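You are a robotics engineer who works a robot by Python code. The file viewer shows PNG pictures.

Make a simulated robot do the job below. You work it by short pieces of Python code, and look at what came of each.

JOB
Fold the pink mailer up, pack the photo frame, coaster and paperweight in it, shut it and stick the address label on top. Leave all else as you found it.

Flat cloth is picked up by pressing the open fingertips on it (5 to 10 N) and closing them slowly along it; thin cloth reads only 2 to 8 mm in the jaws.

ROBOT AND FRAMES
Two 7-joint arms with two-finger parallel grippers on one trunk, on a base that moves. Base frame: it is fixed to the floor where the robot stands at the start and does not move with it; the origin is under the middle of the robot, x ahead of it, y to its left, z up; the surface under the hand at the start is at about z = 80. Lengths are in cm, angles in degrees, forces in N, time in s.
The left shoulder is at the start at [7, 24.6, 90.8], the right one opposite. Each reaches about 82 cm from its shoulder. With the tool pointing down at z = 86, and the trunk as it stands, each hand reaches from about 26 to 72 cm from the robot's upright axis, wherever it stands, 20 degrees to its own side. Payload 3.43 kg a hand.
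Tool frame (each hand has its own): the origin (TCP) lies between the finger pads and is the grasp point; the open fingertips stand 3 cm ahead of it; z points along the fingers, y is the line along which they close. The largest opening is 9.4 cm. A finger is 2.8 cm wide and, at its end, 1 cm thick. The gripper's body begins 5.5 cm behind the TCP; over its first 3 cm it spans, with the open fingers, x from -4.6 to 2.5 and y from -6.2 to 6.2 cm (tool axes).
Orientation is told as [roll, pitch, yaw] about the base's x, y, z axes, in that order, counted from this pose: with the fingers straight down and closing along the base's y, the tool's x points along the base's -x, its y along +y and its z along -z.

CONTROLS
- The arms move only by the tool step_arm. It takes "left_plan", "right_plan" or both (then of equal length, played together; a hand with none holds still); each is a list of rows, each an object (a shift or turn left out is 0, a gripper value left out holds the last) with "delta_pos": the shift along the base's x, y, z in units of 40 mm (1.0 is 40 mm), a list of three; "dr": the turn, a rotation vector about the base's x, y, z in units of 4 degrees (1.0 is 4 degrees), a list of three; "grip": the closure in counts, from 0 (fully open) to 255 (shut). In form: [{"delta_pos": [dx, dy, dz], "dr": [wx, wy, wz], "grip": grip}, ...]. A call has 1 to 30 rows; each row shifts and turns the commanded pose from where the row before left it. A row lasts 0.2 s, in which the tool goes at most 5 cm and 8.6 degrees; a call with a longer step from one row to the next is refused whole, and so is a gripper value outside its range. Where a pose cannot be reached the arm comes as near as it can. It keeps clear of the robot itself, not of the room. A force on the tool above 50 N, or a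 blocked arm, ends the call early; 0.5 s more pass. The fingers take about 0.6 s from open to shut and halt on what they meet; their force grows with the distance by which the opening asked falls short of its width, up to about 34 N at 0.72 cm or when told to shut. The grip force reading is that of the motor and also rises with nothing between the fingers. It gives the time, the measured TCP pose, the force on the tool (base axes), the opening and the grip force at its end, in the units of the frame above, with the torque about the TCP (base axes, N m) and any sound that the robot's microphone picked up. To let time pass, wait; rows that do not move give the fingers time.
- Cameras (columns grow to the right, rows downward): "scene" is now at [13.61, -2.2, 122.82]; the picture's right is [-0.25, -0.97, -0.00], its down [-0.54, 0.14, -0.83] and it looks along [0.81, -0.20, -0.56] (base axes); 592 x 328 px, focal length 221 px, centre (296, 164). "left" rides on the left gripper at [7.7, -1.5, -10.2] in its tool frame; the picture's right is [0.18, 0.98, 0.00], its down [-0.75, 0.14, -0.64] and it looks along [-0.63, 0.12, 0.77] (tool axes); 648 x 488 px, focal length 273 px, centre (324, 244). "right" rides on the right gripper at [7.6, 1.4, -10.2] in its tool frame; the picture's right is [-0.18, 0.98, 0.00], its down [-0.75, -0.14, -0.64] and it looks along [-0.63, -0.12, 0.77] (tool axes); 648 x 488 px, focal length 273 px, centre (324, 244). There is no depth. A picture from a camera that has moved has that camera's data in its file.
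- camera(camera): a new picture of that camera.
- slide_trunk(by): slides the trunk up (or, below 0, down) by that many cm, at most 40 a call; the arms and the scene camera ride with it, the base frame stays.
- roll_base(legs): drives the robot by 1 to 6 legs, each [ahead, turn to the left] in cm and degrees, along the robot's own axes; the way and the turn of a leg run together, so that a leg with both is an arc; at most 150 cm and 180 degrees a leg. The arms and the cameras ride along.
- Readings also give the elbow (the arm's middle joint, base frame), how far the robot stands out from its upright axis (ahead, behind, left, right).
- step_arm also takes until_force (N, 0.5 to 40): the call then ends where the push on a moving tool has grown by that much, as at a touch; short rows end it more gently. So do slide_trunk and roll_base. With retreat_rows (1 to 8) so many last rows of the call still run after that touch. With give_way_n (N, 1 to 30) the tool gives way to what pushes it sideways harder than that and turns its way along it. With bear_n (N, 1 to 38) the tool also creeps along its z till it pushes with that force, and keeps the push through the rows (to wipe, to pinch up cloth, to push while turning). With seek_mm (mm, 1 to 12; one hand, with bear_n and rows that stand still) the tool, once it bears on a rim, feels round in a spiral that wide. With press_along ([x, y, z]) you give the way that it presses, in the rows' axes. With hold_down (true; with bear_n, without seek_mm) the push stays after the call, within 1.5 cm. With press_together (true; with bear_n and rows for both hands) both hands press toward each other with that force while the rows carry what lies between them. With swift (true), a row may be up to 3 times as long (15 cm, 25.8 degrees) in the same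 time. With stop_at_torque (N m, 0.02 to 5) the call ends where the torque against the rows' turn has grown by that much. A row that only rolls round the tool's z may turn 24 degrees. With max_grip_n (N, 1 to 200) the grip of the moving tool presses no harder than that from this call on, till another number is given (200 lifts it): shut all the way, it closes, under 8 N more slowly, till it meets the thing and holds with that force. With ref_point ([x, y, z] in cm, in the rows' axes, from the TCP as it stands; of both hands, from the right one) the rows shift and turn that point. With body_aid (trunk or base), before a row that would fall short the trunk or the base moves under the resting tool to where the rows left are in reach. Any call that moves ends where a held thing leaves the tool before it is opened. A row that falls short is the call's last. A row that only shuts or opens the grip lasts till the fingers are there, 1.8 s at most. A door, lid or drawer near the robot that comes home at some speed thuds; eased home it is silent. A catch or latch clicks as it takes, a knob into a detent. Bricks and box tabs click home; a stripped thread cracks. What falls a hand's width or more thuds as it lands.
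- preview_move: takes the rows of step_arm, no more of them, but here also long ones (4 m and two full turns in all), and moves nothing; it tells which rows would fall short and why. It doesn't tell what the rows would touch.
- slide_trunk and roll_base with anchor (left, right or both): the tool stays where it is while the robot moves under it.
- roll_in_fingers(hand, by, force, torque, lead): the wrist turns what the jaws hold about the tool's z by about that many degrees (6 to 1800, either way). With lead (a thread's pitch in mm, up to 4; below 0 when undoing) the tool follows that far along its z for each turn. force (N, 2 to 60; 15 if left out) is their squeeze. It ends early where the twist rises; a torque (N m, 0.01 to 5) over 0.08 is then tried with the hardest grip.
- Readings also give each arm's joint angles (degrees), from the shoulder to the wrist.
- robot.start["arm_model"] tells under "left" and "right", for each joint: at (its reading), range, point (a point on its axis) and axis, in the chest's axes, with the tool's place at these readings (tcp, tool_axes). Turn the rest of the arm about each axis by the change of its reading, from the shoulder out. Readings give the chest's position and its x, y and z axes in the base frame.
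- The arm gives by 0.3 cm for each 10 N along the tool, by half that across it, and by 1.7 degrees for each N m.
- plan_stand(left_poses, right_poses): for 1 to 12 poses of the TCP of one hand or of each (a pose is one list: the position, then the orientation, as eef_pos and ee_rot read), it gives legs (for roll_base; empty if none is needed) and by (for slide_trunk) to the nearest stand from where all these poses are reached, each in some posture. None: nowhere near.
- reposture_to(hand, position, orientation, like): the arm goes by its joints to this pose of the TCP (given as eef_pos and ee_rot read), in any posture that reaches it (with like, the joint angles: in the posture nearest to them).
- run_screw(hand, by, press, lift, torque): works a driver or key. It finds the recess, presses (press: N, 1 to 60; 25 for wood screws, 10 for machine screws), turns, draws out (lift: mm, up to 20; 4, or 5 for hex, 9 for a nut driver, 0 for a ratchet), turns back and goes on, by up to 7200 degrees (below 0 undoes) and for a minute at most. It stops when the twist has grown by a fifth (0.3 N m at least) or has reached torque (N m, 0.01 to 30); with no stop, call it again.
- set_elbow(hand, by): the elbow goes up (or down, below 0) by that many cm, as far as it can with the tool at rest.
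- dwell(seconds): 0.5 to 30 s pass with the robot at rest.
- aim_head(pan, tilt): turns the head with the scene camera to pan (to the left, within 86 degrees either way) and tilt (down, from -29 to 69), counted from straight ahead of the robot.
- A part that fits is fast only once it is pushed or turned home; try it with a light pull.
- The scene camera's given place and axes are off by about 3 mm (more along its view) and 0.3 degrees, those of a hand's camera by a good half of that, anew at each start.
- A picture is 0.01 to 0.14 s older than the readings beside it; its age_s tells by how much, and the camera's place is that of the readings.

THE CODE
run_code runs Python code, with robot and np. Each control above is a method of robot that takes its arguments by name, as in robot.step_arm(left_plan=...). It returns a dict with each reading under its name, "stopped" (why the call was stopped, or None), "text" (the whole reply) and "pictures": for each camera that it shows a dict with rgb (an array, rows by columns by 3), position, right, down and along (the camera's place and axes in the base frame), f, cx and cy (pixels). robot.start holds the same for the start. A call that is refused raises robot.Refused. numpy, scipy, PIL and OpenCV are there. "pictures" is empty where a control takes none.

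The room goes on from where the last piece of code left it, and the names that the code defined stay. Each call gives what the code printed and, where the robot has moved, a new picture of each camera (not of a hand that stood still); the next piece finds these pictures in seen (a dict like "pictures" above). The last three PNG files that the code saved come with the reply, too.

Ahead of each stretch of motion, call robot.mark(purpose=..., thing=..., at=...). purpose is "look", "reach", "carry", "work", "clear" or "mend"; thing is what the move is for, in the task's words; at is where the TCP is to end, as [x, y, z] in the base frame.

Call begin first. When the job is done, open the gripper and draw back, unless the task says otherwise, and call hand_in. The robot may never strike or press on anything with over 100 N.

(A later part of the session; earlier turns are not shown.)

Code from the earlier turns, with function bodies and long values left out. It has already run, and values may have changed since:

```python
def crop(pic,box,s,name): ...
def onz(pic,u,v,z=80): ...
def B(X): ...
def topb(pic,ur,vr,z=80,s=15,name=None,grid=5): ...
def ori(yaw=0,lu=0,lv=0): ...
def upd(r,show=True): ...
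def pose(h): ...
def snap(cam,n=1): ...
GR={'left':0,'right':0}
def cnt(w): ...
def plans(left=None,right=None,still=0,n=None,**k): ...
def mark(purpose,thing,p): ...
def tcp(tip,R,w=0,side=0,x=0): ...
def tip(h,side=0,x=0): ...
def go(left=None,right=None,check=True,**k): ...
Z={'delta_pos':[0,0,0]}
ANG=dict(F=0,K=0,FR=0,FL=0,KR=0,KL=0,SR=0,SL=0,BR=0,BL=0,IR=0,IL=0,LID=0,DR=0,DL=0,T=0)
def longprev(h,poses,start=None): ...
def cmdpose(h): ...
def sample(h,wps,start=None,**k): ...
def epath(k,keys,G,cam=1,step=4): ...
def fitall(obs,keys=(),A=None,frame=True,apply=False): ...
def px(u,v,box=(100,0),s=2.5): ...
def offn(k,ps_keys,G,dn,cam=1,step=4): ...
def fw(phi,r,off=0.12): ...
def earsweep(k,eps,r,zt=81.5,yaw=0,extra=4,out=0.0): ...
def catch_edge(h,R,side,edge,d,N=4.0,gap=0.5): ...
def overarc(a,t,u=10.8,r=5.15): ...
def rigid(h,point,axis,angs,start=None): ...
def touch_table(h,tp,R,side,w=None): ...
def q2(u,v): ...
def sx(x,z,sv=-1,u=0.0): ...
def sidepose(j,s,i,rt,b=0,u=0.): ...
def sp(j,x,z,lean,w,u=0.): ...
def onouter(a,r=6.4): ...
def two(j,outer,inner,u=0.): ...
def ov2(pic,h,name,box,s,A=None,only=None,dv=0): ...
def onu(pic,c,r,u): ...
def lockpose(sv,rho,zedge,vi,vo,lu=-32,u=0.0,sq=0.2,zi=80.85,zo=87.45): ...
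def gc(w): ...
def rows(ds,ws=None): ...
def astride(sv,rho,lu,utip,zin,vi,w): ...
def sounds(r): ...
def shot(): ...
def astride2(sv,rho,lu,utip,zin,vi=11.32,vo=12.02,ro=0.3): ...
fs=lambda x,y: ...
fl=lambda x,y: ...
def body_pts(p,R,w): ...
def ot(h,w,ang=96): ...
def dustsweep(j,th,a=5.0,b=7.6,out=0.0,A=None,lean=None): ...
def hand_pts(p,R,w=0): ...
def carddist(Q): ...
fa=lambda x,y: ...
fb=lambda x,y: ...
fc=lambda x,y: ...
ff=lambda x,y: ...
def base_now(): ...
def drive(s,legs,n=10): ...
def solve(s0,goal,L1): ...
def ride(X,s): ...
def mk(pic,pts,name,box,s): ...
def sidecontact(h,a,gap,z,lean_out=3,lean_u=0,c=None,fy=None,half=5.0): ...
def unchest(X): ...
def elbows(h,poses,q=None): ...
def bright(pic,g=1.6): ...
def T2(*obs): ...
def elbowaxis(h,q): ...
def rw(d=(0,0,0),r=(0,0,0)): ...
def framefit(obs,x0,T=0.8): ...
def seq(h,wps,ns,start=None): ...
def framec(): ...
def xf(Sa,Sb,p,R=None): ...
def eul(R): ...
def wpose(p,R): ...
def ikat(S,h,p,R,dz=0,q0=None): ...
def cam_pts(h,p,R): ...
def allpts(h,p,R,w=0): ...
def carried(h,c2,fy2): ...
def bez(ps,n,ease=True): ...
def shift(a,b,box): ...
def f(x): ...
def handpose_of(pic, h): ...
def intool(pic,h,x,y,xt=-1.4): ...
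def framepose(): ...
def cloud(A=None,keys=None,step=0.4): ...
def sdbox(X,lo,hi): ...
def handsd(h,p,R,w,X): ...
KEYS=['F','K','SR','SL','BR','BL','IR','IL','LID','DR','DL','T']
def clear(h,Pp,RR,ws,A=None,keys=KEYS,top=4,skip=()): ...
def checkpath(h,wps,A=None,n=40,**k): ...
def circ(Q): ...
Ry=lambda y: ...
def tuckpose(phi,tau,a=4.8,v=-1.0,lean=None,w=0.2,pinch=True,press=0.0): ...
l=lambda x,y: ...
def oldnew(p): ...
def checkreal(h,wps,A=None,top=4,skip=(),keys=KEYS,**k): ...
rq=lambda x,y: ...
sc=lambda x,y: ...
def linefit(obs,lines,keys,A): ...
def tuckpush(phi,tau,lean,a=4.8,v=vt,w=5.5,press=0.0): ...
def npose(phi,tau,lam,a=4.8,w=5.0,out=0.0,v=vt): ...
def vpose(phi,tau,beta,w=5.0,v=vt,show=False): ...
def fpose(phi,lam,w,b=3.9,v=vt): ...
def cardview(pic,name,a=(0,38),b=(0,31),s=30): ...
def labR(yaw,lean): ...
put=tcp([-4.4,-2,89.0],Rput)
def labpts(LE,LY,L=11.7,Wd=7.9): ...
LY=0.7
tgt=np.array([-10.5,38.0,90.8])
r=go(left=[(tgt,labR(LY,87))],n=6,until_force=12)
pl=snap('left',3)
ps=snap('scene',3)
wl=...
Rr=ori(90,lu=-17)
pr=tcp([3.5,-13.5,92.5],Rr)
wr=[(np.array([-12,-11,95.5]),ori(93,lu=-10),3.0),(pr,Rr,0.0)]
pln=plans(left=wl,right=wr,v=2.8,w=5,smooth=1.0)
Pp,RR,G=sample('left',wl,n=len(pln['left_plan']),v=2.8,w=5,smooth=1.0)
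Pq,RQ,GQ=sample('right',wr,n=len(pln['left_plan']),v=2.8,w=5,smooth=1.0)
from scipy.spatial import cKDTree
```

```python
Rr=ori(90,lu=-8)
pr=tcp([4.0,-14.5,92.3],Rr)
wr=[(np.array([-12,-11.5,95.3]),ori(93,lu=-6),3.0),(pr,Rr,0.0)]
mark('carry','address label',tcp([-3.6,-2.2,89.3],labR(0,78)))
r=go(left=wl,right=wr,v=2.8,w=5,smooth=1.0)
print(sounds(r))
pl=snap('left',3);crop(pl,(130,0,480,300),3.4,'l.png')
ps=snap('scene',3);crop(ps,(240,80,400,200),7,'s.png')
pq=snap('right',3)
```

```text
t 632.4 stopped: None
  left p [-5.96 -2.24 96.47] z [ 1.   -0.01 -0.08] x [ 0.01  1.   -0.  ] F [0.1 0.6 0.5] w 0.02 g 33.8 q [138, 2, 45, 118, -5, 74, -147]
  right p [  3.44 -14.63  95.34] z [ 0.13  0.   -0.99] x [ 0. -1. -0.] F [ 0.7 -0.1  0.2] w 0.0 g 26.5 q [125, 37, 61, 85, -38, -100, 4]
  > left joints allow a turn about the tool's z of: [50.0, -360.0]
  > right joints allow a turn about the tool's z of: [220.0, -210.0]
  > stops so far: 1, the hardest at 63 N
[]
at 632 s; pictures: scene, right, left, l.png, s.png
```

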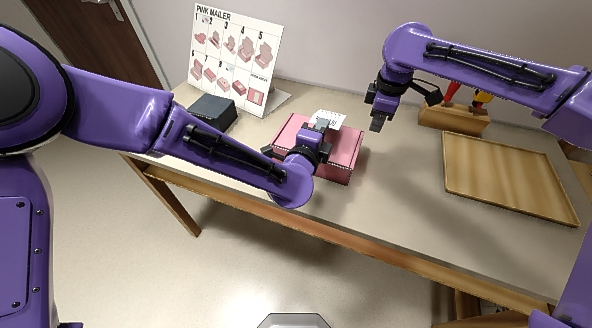

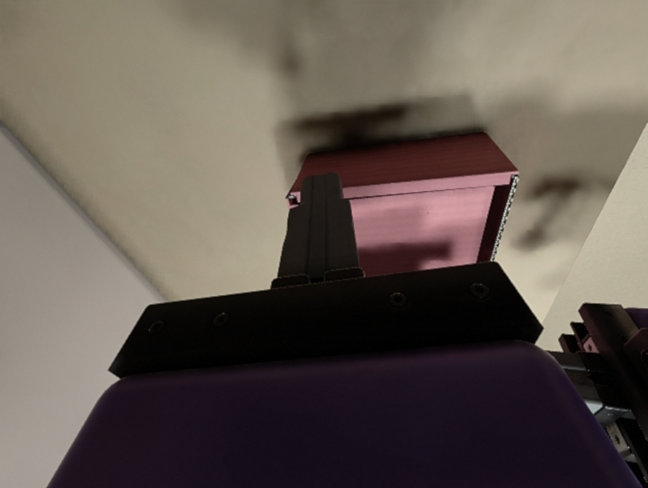

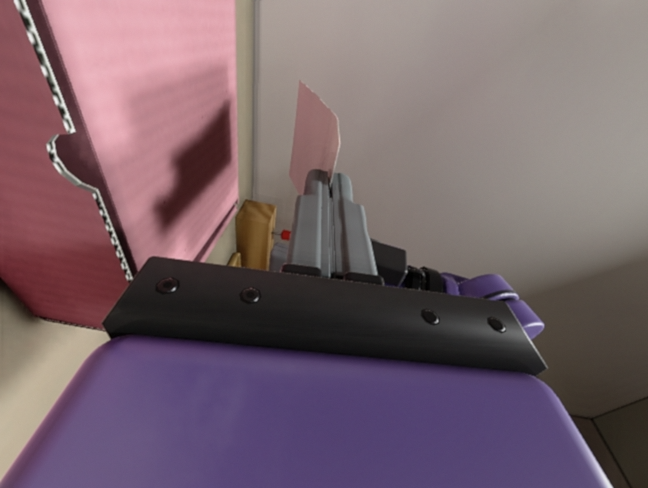

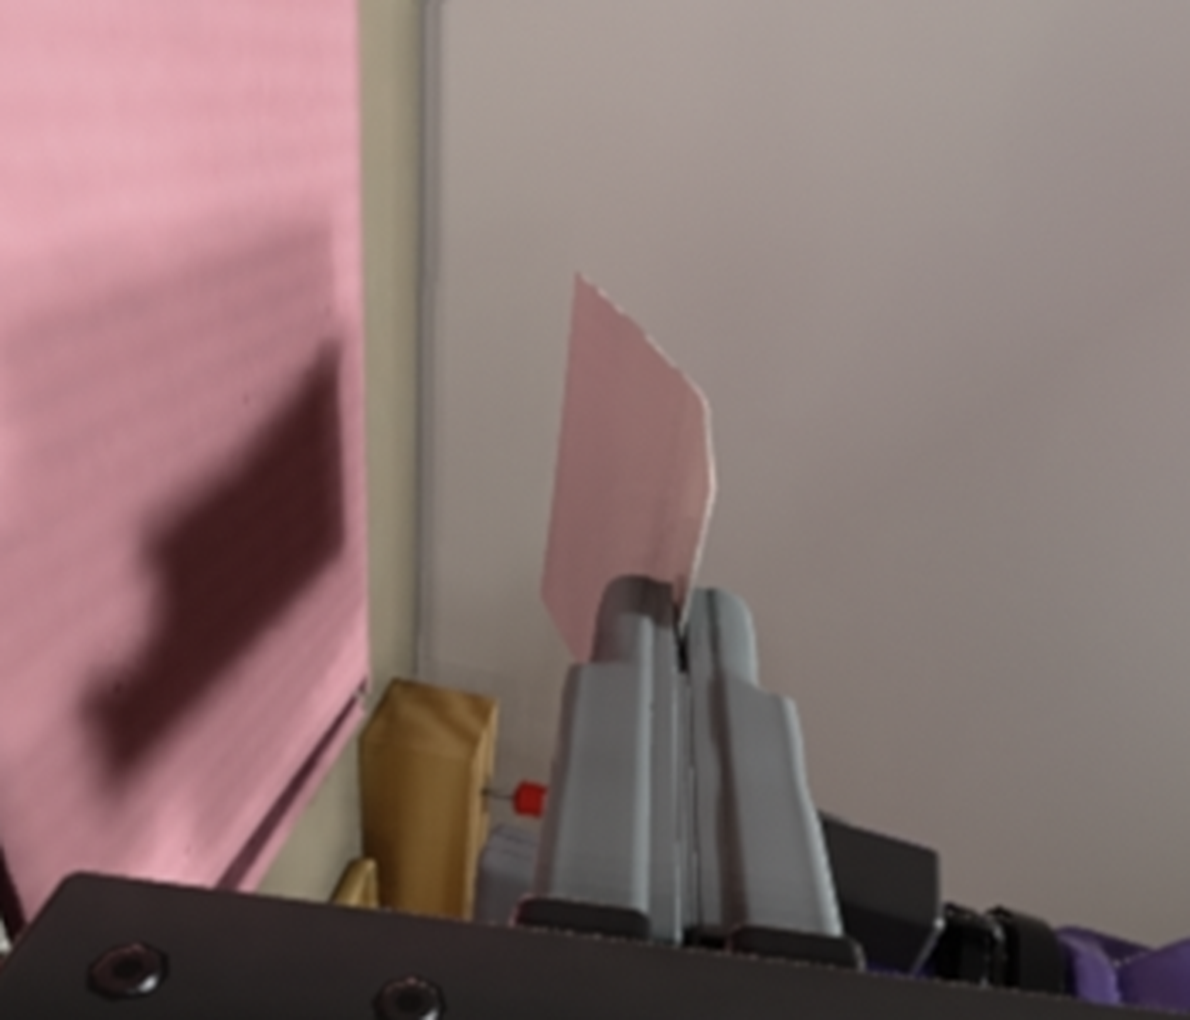

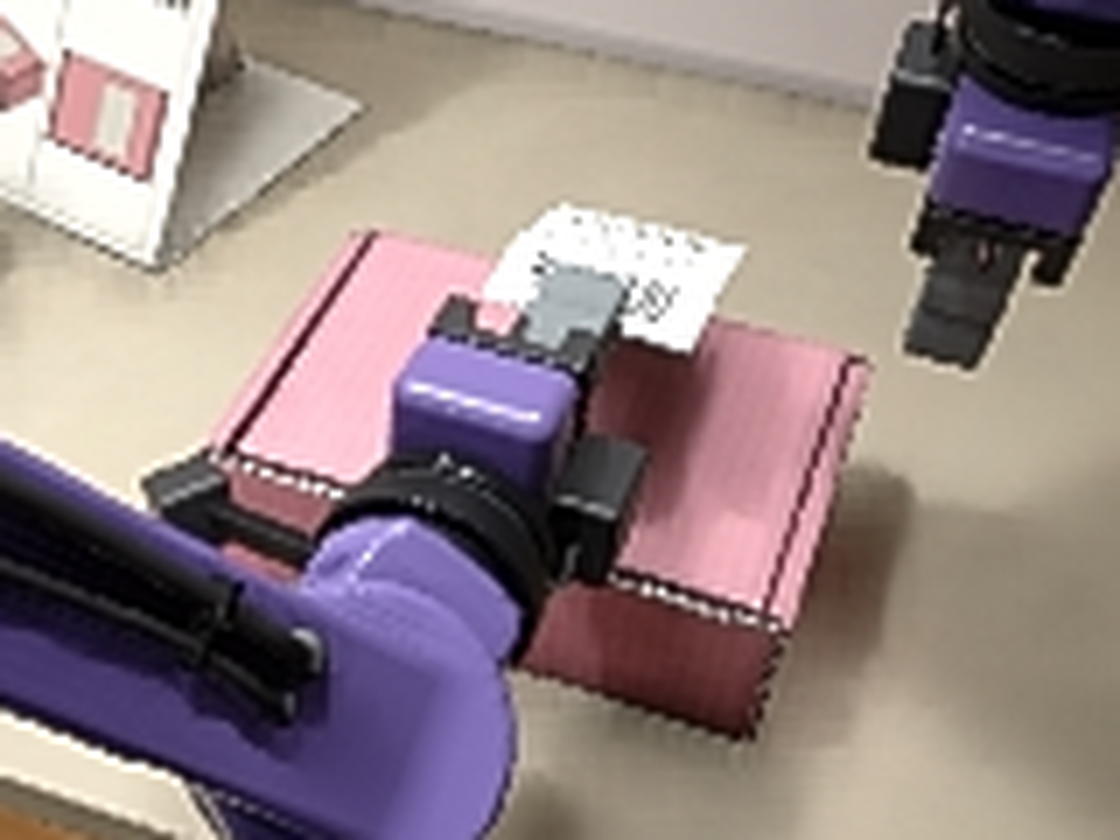

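```python
L_=lambda x,y:(pl,130+x/3.4,y/3.4);S_=lambda x,y:(ps,240+x/7,80+y/7)
print('far-left',T2(L_(578,271),S_(563,202)))
print('far-right',T2(L_(541,595),S_(750,243)))
print('bend-left',T2(L_(708,400),S_(522,232)))
print('near-left',T2(L_(716,488),S_(480,298)))
print('near-right on z',B(onz(*S_(693,354),z=96.3)))
print('tip',tip('left'))
for k,xy in {'back-left':(358,227),'back-right':(873,360),'front-right':(793,632),'front-left':(207,447)}.items(): print(k,B(onz(*S_(*xy),z=87.5)))
print('foot front-right',B(onz(*S_(752,742),z=80)))
print('right cam foot front-right',B(onz(pq,484,132,80)),'top front-right',B(onz(pq,518,175,87.5)),'top back-right',B(onz(pq,288,193,87.5)))
print('left cam back-right',B(onz(*L_(370,682),z=87.5)), 'back edge',B(onz(*L_(358,10),z=87.4)),'notch',B(onz(pl,73,131,87.45)),B(onz(pl,95,193,87.45)))
print(T2((pq,518,175),S_(793,632)),T2((pq,288,193),S_(873,360)))
crop(pq,(260,100,560,300),4,'r.png')
```

```text
far-left (array([ 5.45,  1.62, 93.08]), [[-0.7, 0.8], [-0.2, -0.2]])
far-right (array([ 6.08, -6.03, 92.92]), [[-1.7, 1.3], [-0.3, -0.6]])
bend-left (array([-0.9 ,  1.42, 96.08]), [[-1.4, 1.4], [-0.3, -0.3]])
near-left (array([-5.19,  1.56, 96.27]), [[-3.3, 3.2], [-0.5, -0.6]])
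near-right on z [-5.43 -6.34 96.3 ]
tip [-2.97 -2.26 96.22]
back-left [ 7.52 11.67 87.5 ]
back-right [  7.32 -12.09  87.5 ]
front-right [ -8.5  -12.23  87.5 ]
front-left [-8.   11.68 87.5 ]
foot front-right [ -8.23 -12.01  80.  ]
right cam foot front-right [ -8.03 -12.28  80.  ] top front-right [ -8.   -12.14  87.5 ] top back-right [  7.69 -12.45  87.5 ]
left cam back-right [  9.29 -11.79  87.5 ] back edge [ 9.43  4.78 87.4 ] notch [-7.34  0.95 87.45] [-7.44 -1.38 87.45]
(array([ -8.17, -12.11,  87.22]), [[1.1, -2.0], [-0.4, -0.4]]) (array([  7.93, -12.12,  86.96]), [[-0.2, 0.4], [0.0, 0.1]])
at 632 s; pictures: r.png
```

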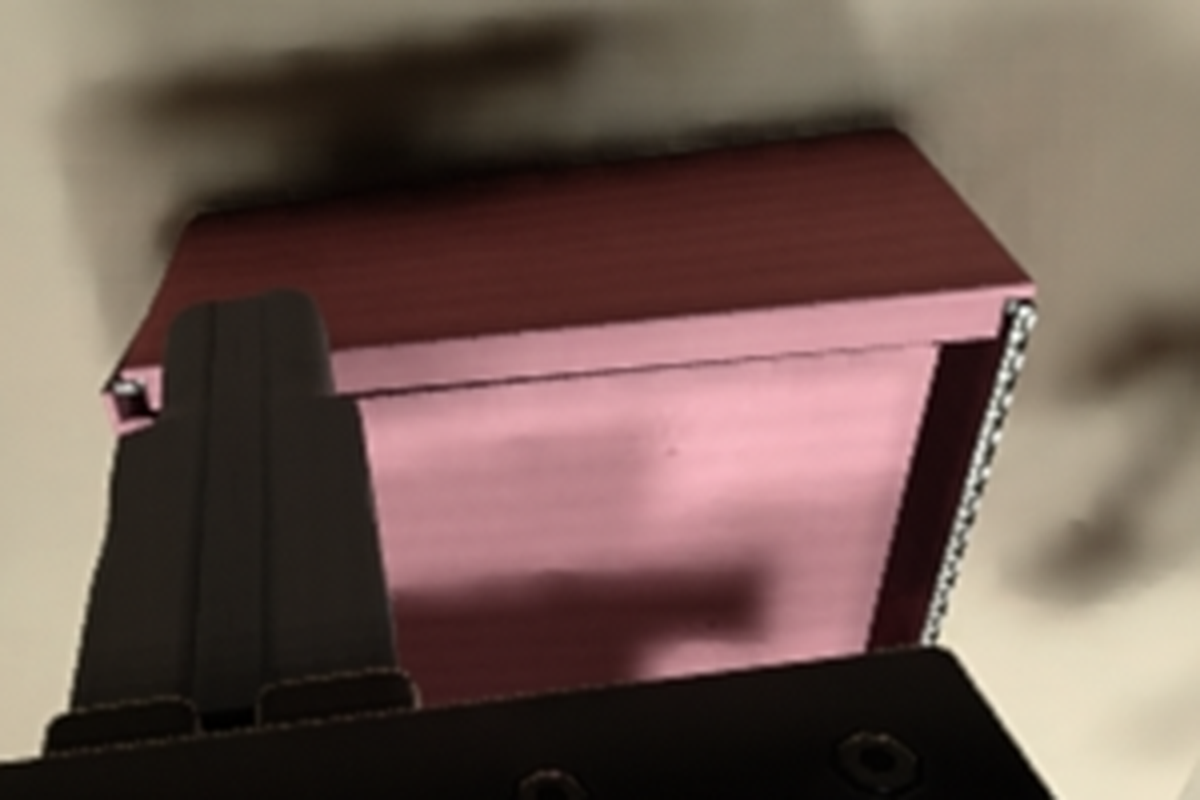

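```python
R1=labR(-0.3,85);R2=labR(-0.3,81)
put=tcp([-3.55,-2.2,89.15],R2)
wl=[(tcp([-3.05,-2.2,90.8],R1),R1),(put,R2)]
pl_,g=seq('left',wl,[4,4])
for x in pl_: x.pop('grip',None)
print(robot.preview_move(left_plan=pl_)['text'])
checkreal('left',wl,ANG,v=1,w=2)
mark('carry','address label',put)
r=upd(robot.step_arm(left_plan=pl_,until_force=4))
print(sounds(r))
pl=snap('left',3);crop(pl,(180,20,480,300),4,'l.png')
ps=snap('scene',3);crop(ps,(260,90,380,190),9,'s.png')
pq=snap('right',3);crop(pq,(260,100,600,340),3.5,'r.png')
```

```text
every row is in reach
8 rows left [(('f-', 'LID'), (0.41, 35)), (('f-', 'T'), (0.55, 35)), (('f-', 'F'), (0.6, 35)), (('f+', 'LID'), (1.77, 35))]
t 635.8 stopped: None
  left p [-6.56 -2.15 89.51] z [ 0.99 -0.   -0.16] x [ 0.  1. -0.] F [ 0.5 -0.5 -0.5] w 0.02 g 33.9 q [131, -2, 42, 116, -8, 76, -145]
  right p [  3.44 -14.65  95.33] z [ 0.14  0.   -0.99] x [ 0. -1. -0.] F [-0.5  0.7 -0.3] w 0.0 g 26.4 q [125, 37, 61, 85, -38, -100, 4]
  > left joints allow a turn about the tool's z of: [40.0, -360.0]
  > stops so far: 1, the hardest at 63 N
[]
at 636 s; pictures: scene, left, l.png, s.png, r.png
```

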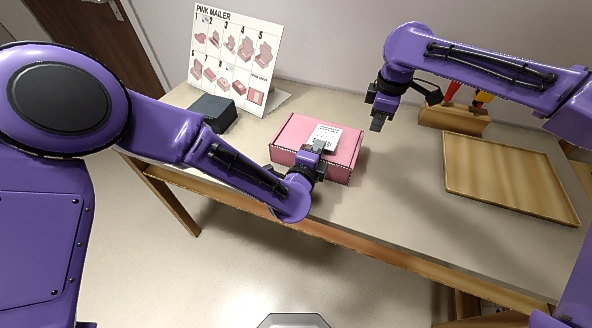

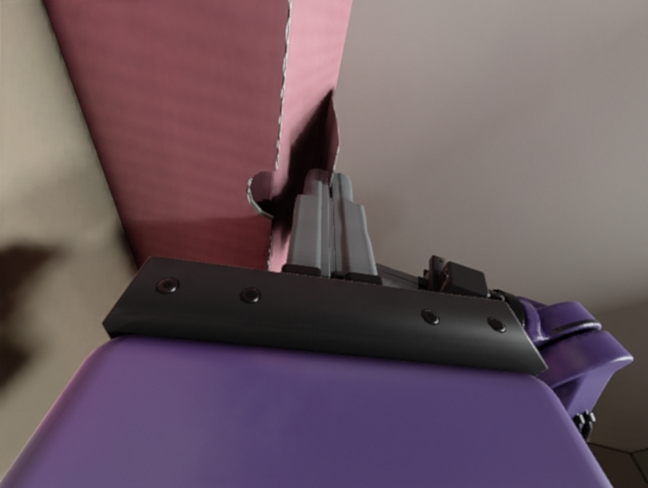

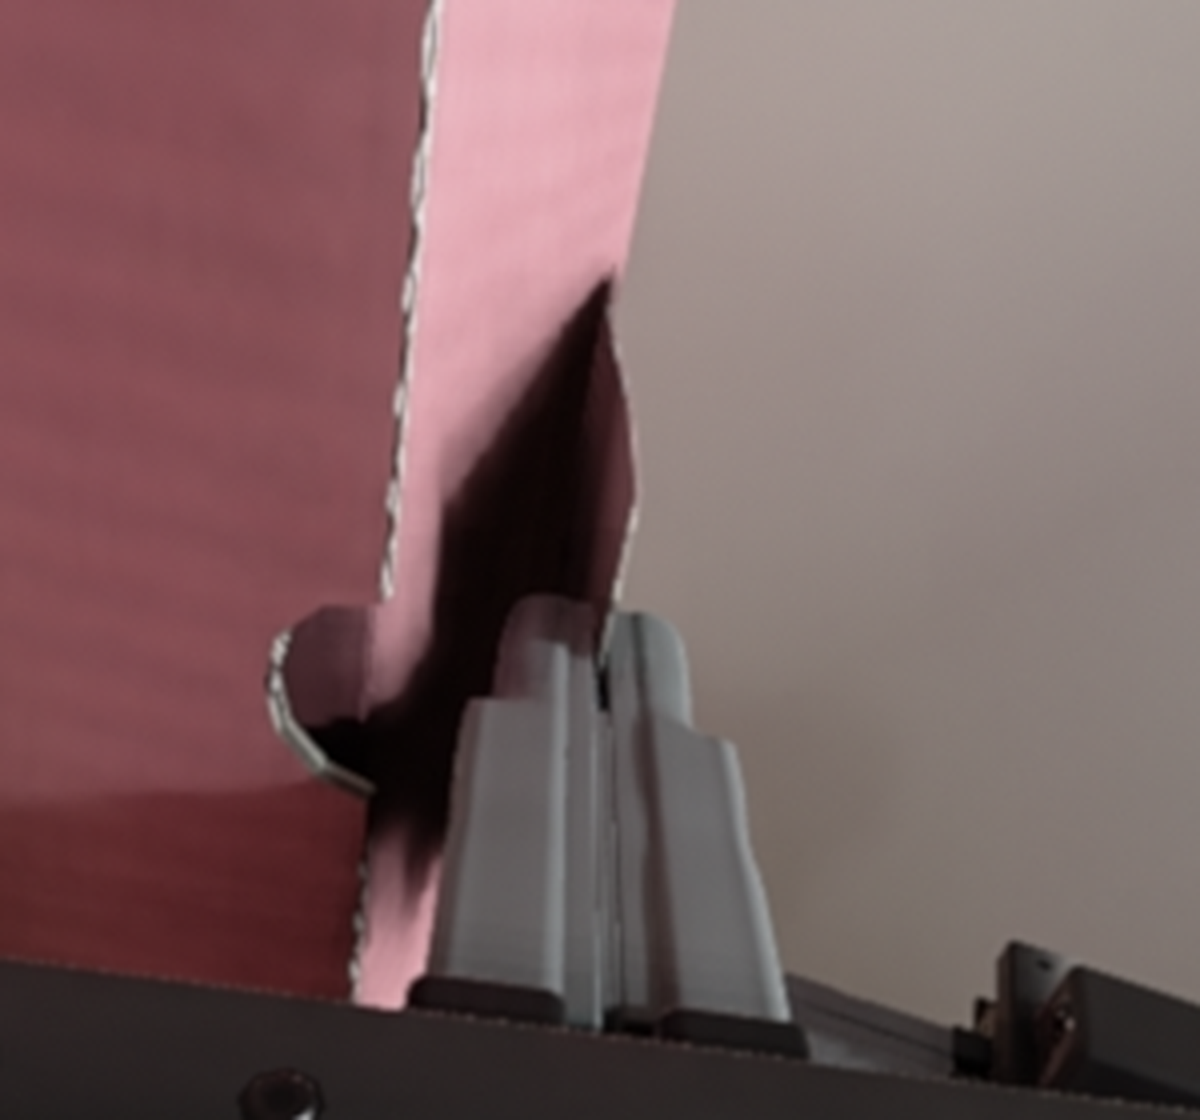

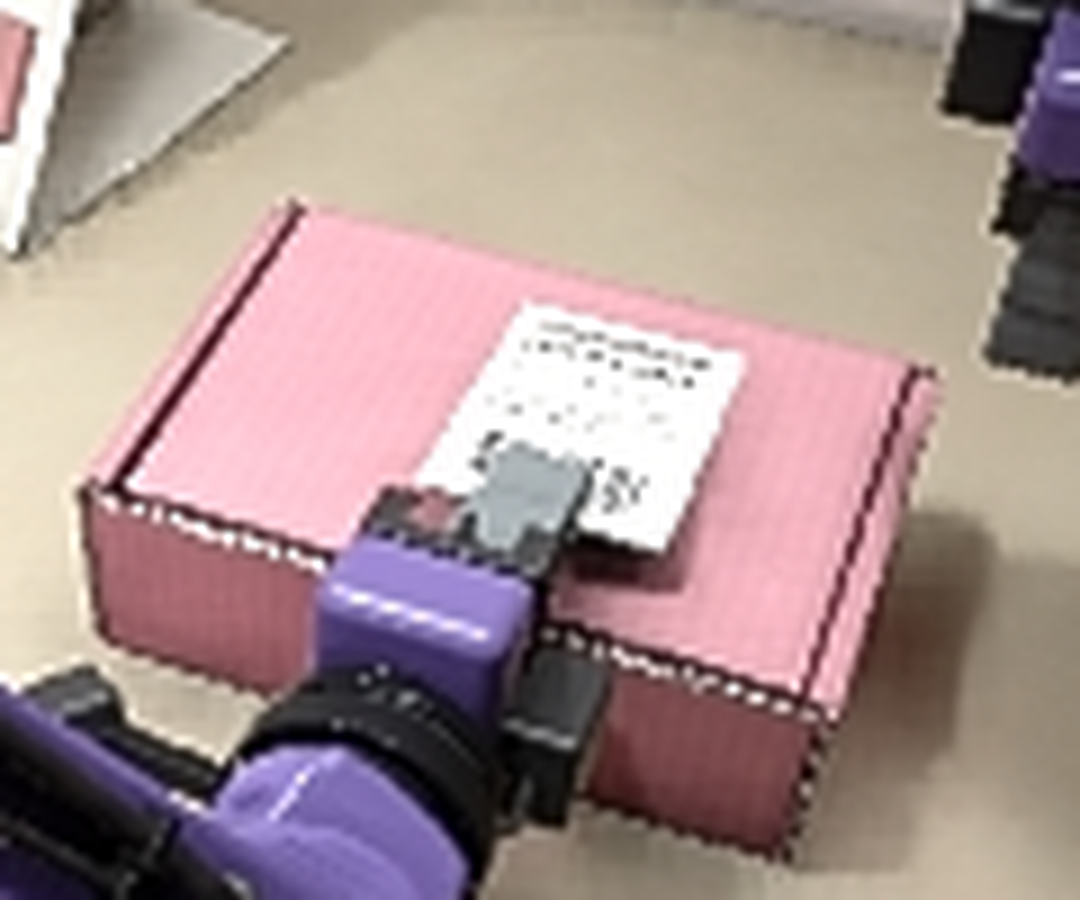

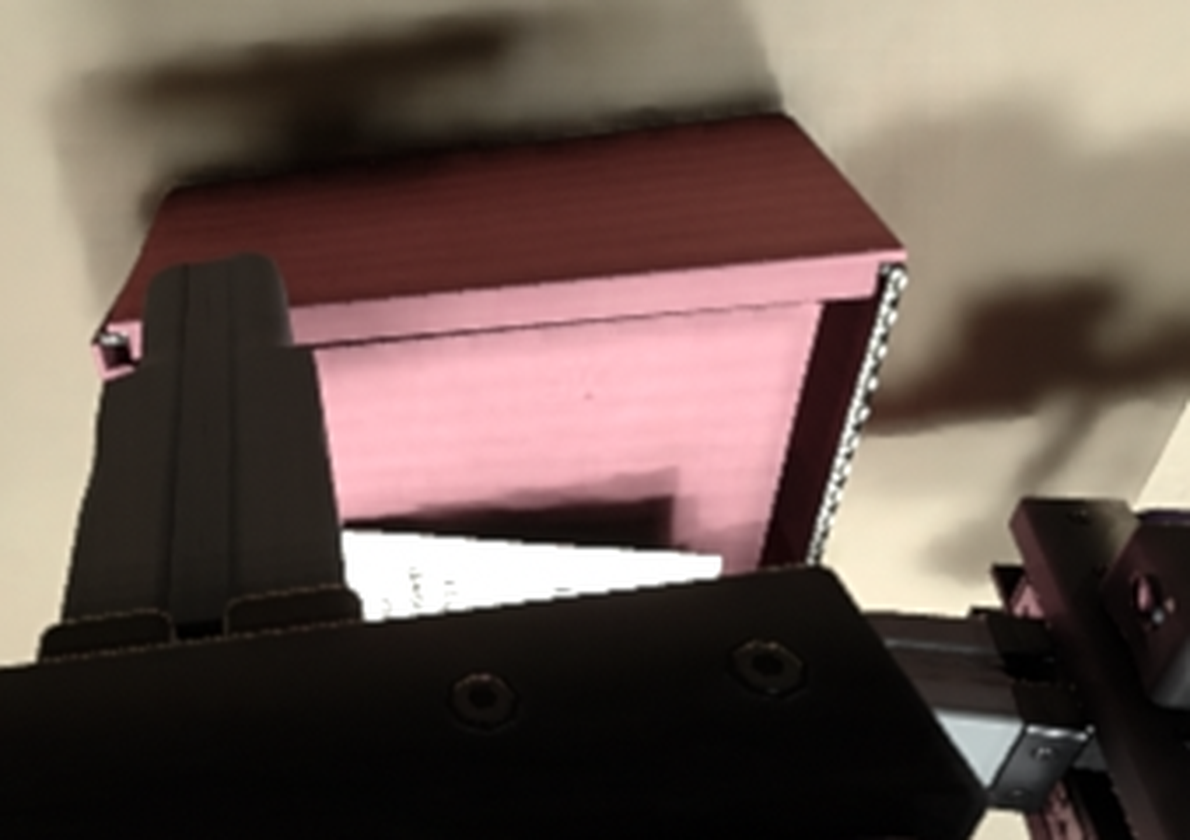

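```python
S_=lambda x,y:(ps,260+x/9,90+y/9)
for k,xy in {'far-left':(526,298),'far-right':(750,350)}.items(): print(k,B(onz(*S_(*xy),z=87.3)))
print('near-right',T2(S_(668,552),(pq,260+722/3.5,100+557/3.5)))
topb(ps,(-12,12),(-15,15),z=87.3,s=30,name='t.png')
Rr=ori(90,lu=-8)
wr=[(tcp([4.2,-7,91.3],Rr),Rr),(tcp([4.3,-2.3,88.9],Rr),Rr)]
checkreal('right',wr,ANG,v=2,w=4,smooth=0.7)
Pq,RQ,GQ=sample('right',wr,v=2,w=4,smooth=0.7)
print([(p+R.as_matrix()@[0,0,3]).round(1).tolist() for p,R in zip(Pq,RQ)])
print(cKDTree(allpts('left',*pose('left'),0)).query(allpts('right',tcp([4.3,-2.3,87.3],Rr),Rr,0))[0].min())
longprev('right',[(tcp([4.3,-2.3,87.0],Rr),Rr)])
```

```text
far-left [ 5.92  1.84 87.3 ]
far-right [ 6.19 -5.93 87.3 ]
near-right (array([-5.38, -6.15, 88.95]), [[-0.0, -0.1], [0.1, -0.2]])
7 rows right [(('f+', 'LID'), (1.33, 31)), (('f-', 'LID'), (1.45, 31)), (('f-', 'K'), (3.0, 31)), (('f+', 'K'), (3.82, 31))]
[[3.9, -14.6, 92.4], [3.9, -12.8, 92.1], [4.0, -11.0, 91.8], [4.1, -9.1, 91.6], [4.2, -7.3, 91.2], [4.2, -5.6, 90.6], [4.3, -4.0, 89.7], [4.3, -2.3, 88.9]]
4.64555099366129
every row is in reach
at 636 s; pictures: scene, t.png
```

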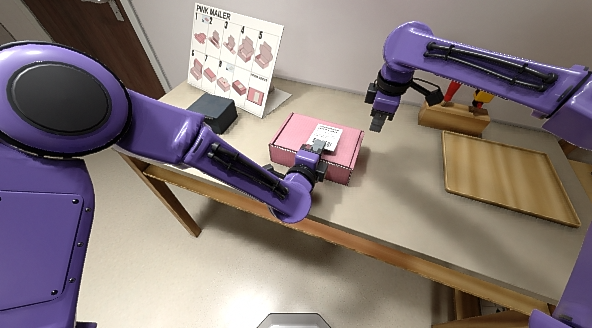

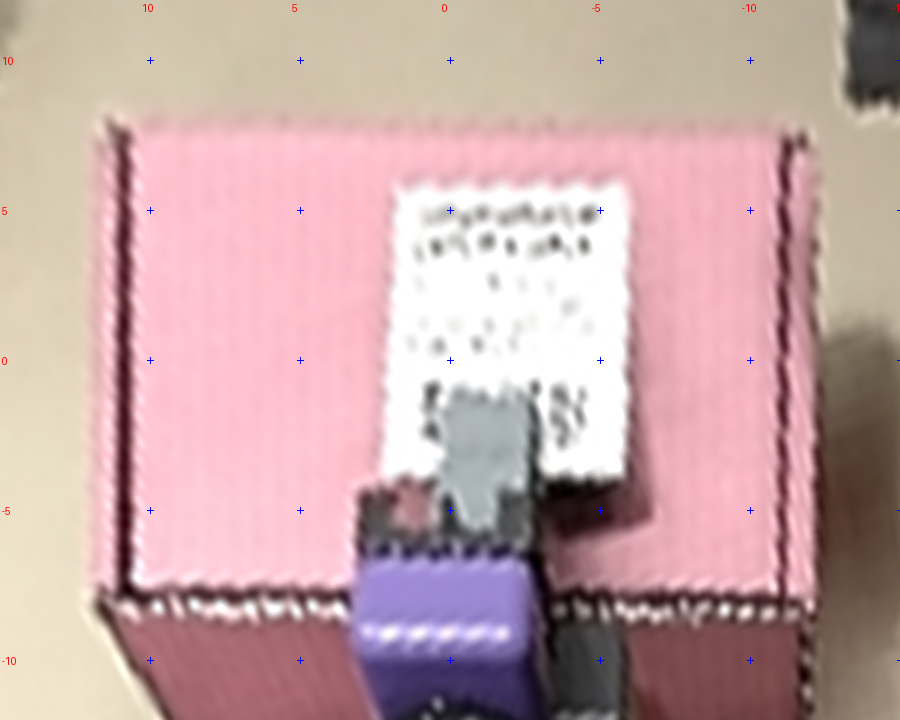

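```python
Rr=ori(90,lu=-6)
wr=[(tcp([4.8,-7,91.2],Rr),Rr),(tcp([4.9,-2.2,88.8],Rr),Rr)]
mark('work','address label',tcp([4.9,-2.2,87.3],Rr))
r=go(right=wr,v=2.6,w=4,smooth=0.7,show=False)
print(r['stopped'],tip('right'))
r=upd(robot.step_arm(right_plan=rows([(0,0,-0.4)]*5),until_force=4));print(tip('right'),sounds(r))
r=upd(robot.step_arm(right_plan=[Z]*4,bear_n=7,hold_down=True,press_along=[0,0,-1]));print(tip('right'),sounds(r))
pl=snap('left',3);crop(pl,(180,20,480,300),4,'l.png')
ps=snap('scene',3);crop(ps,(260,90,380,190),9,'s.png')
pq=snap('right',3);crop(pq,(220,60,600,340),3,'r.png')
```

```text
None [ 4.95 -2.15 88.78]
t 639.0 stopped: stopped in row 5 (right hand): the force on the tool changed by as much as was asked; the commanded pose now lies on the row's line, as far along as the tool got
  left p [-6.54 -2.15 89.51] z [ 0.99 -0.   -0.16] x [ 0.  1. -0.] F [ 0.8  0.2 -0.6] w 0.02 g 33.8 q [131, -2, 42, 116, -8, 76, -145]
  right p [ 4.61 -2.22 90.58] z [ 0.11 -0.   -0.99] x [ 0. -1.  0.] F [ 1.  -0.7  0.7] w 0.0 g 26.3 q [113, 12, 62, 59, -35, -97, 1]
  > right joints allow a turn about the tool's z of: [200.0, -190.0]
  > stops so far: 1, the hardest at 63 N
  > stopped in row 5 (right hand): the force on the tool changed by as much as was asked; the commanded pose now lies on the row's line, as far along as the tool got
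[ 4.94 -2.23 87.6 ] []
t 639.9 stopped: None
  left p [-6.54 -2.16 89.53] z [ 0.99 -0.   -0.16] x [ 0.  1. -0.] F [ 2.5  0.3 -1. ] w 0.02 g 33.8 q [131, -2, 42, 116, -8, 76, -145]
  right p [ 4.62 -2.23 90.53] z [ 0.11  0.   -0.99] x [-0. -1. -0.] F [-0.5 -0.7  7.9] w 0.0 g 26.7 q [113, 12, 62, 59, -35, -97, 1]
  > left_mean force: [1.49, 0.37, -0.55]
  > right_mean force: [-0.19, -0.5, 4.87]
  > right joints allow a turn about the tool's z of: [200.0, -190.0]
  > stops so far: 1, the hardest at 63 N
[ 4.95 -2.22 87.55] []
at 640 s; pictures: scene, right, l.png, s.png, r.png
```

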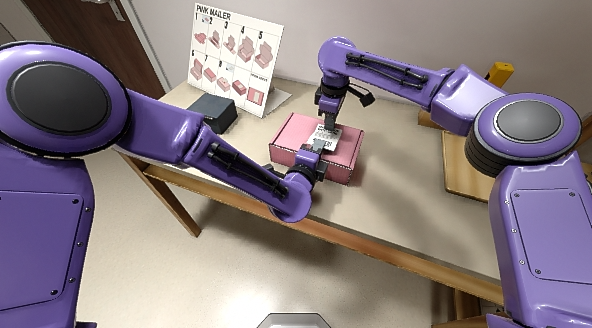

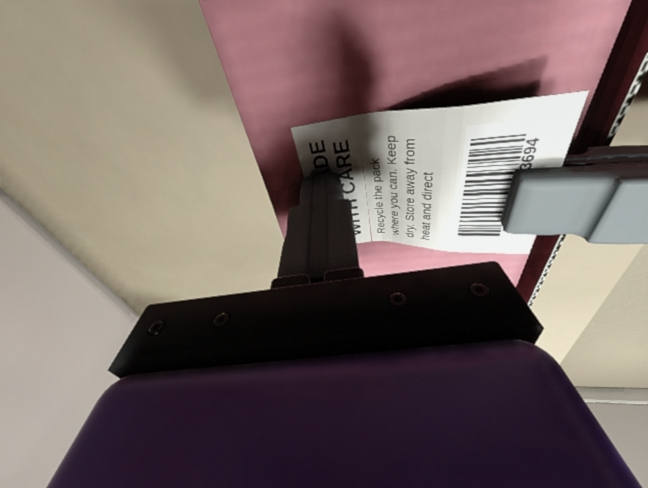

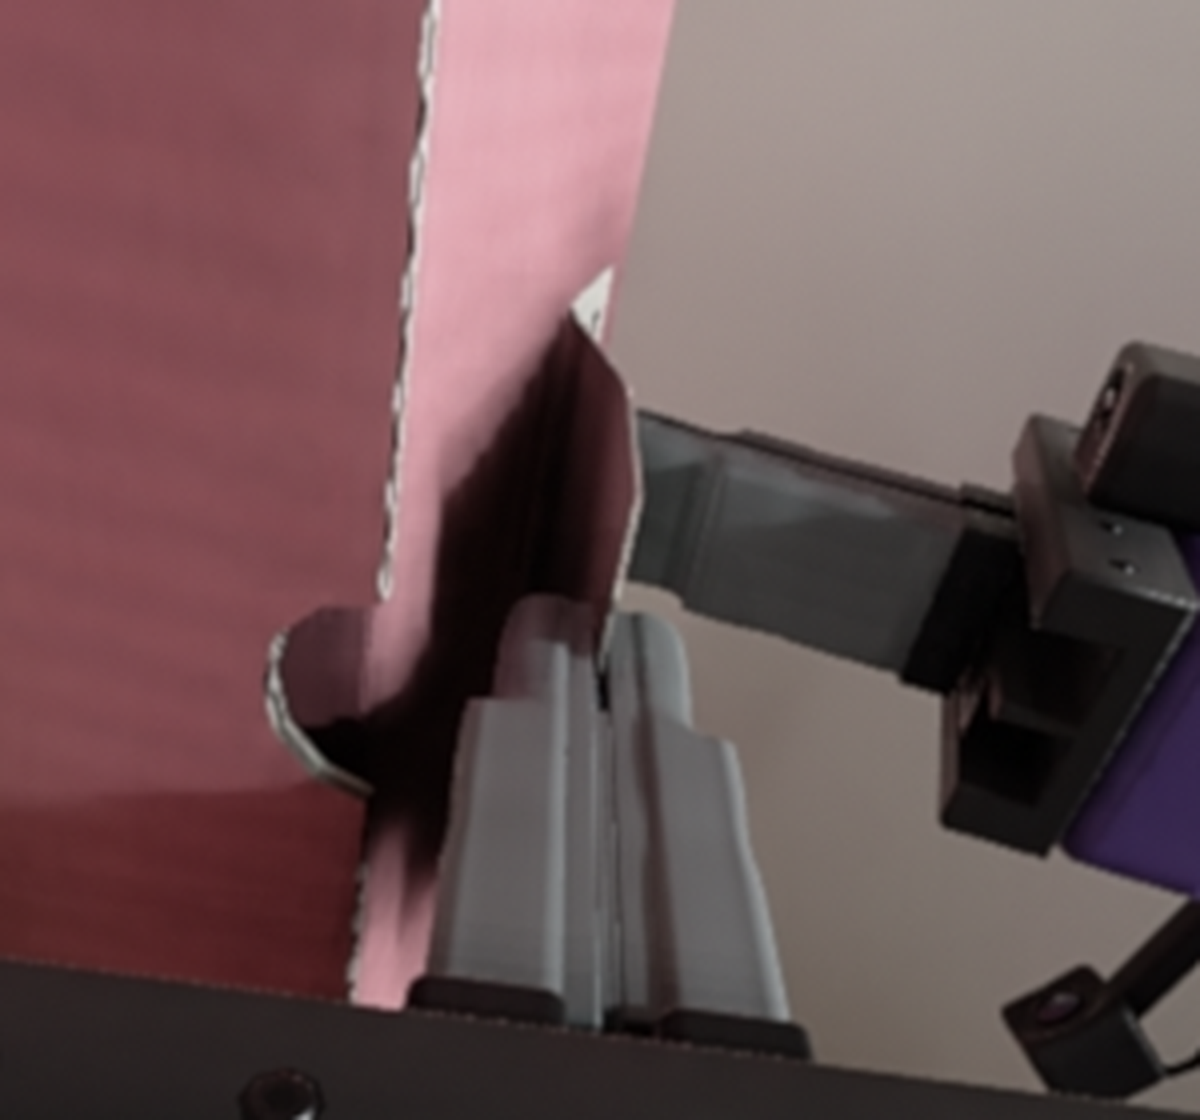

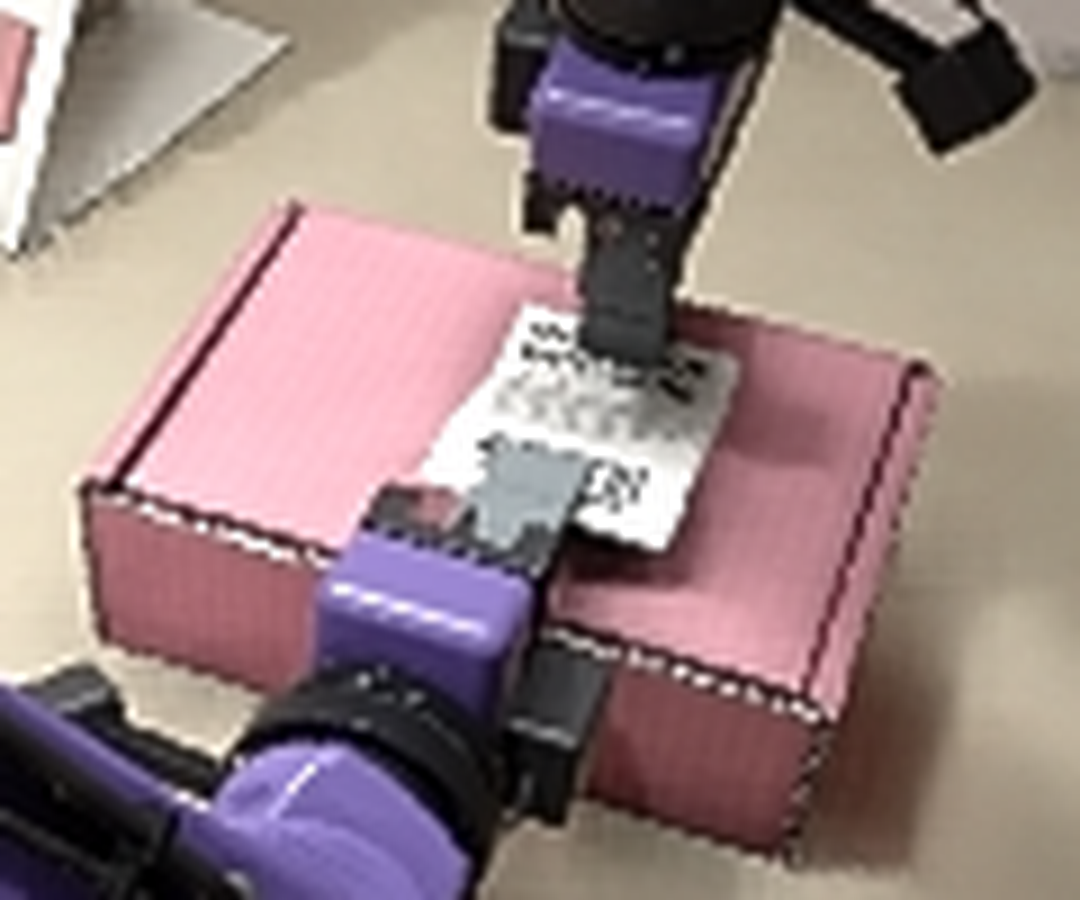

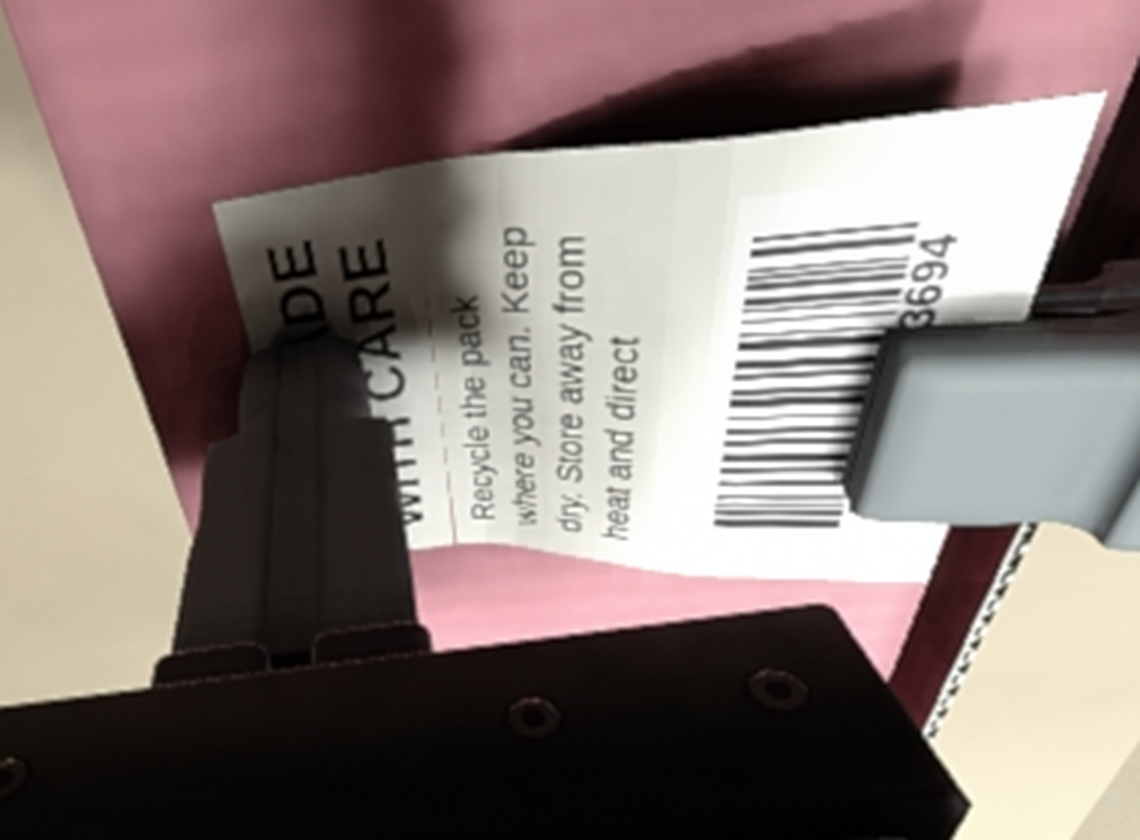

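```python
R2=labR(-0.3,81)
p0=pose('left')[0]
endL=tcp([-12.5,0.5,91.5],labR(0,79))
wl=[(p0+[0,0,0.3],R2,0.8),(p0+[-0.1,0,0.4],R2,0.9),(p0+[-3.2,0,0.8],R2,1.0),(endL,labR(0,79),4.0)]
pl_,g=seq('left',wl,[1,2,3,3])
print(robot.preview_move(left_plan=pl_)['text'])
checkreal('left',wl,ANG,v=0.7,w=2)
print([x['grip'] for x in pl_])
```

```text
every row is in reach
15 rows left [(('f-', 'LID'), (0.3, 5)), (('f-', 'T'), (0.36, 8)), (('f-', 'F'), (0.37, 13)), (('f+', 'LID'), (1.69, 0))]
[233, 232, 231, 230, 229, 228, 201, 174, 147]
at 640 s; pictures: scene
```

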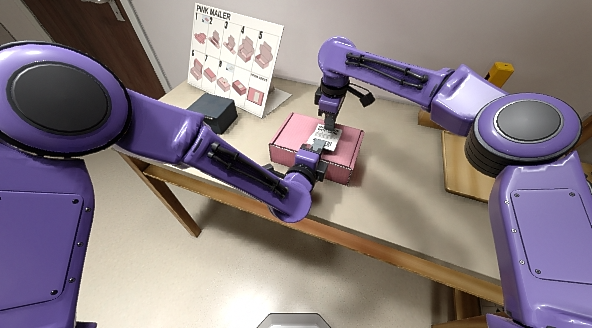

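```python
for x,gv in zip(pl_,[232]*7+[190,147]): x['grip']=gv
mark('clear','address label',endL)
r=upd(robot.step_arm(left_plan=pl_));GR['left']=147
print(sounds(r))
pl=snap('left',3);crop(pl,(180,20,480,300),4,'l.png')
ps=snap('scene',3);crop(ps,(260,90,380,190),9,'s.png')
pq=snap('right',3);crop(pq,(220,60,600,340),3,'r.png')
```

```text
t 642.6 stopped: None
  left p [-15.25   0.7   92.14] z [ 0.98 -0.   -0.19] x [0. 1. 0.] F [-0.3  0.9  0.4] w 4.0 g 0.1 q [144, 6, 41, 137, -8, 81, -145]
  right p [ 4.63 -2.24 90.53] z [ 0.11 -0.   -0.99] x [-0. -1.  0.] F [1.  1.  6.9] w 0.0 g 26.4 q [113, 12, 62, 59, -35, -97, 1]
  > left joints allow a turn about the tool's z of: [50.0, -360.0]
  > stops so far: 1, the hardest at 63 N
[]
at 643 s; pictures: scene, left, l.png, s.png, r.png
```

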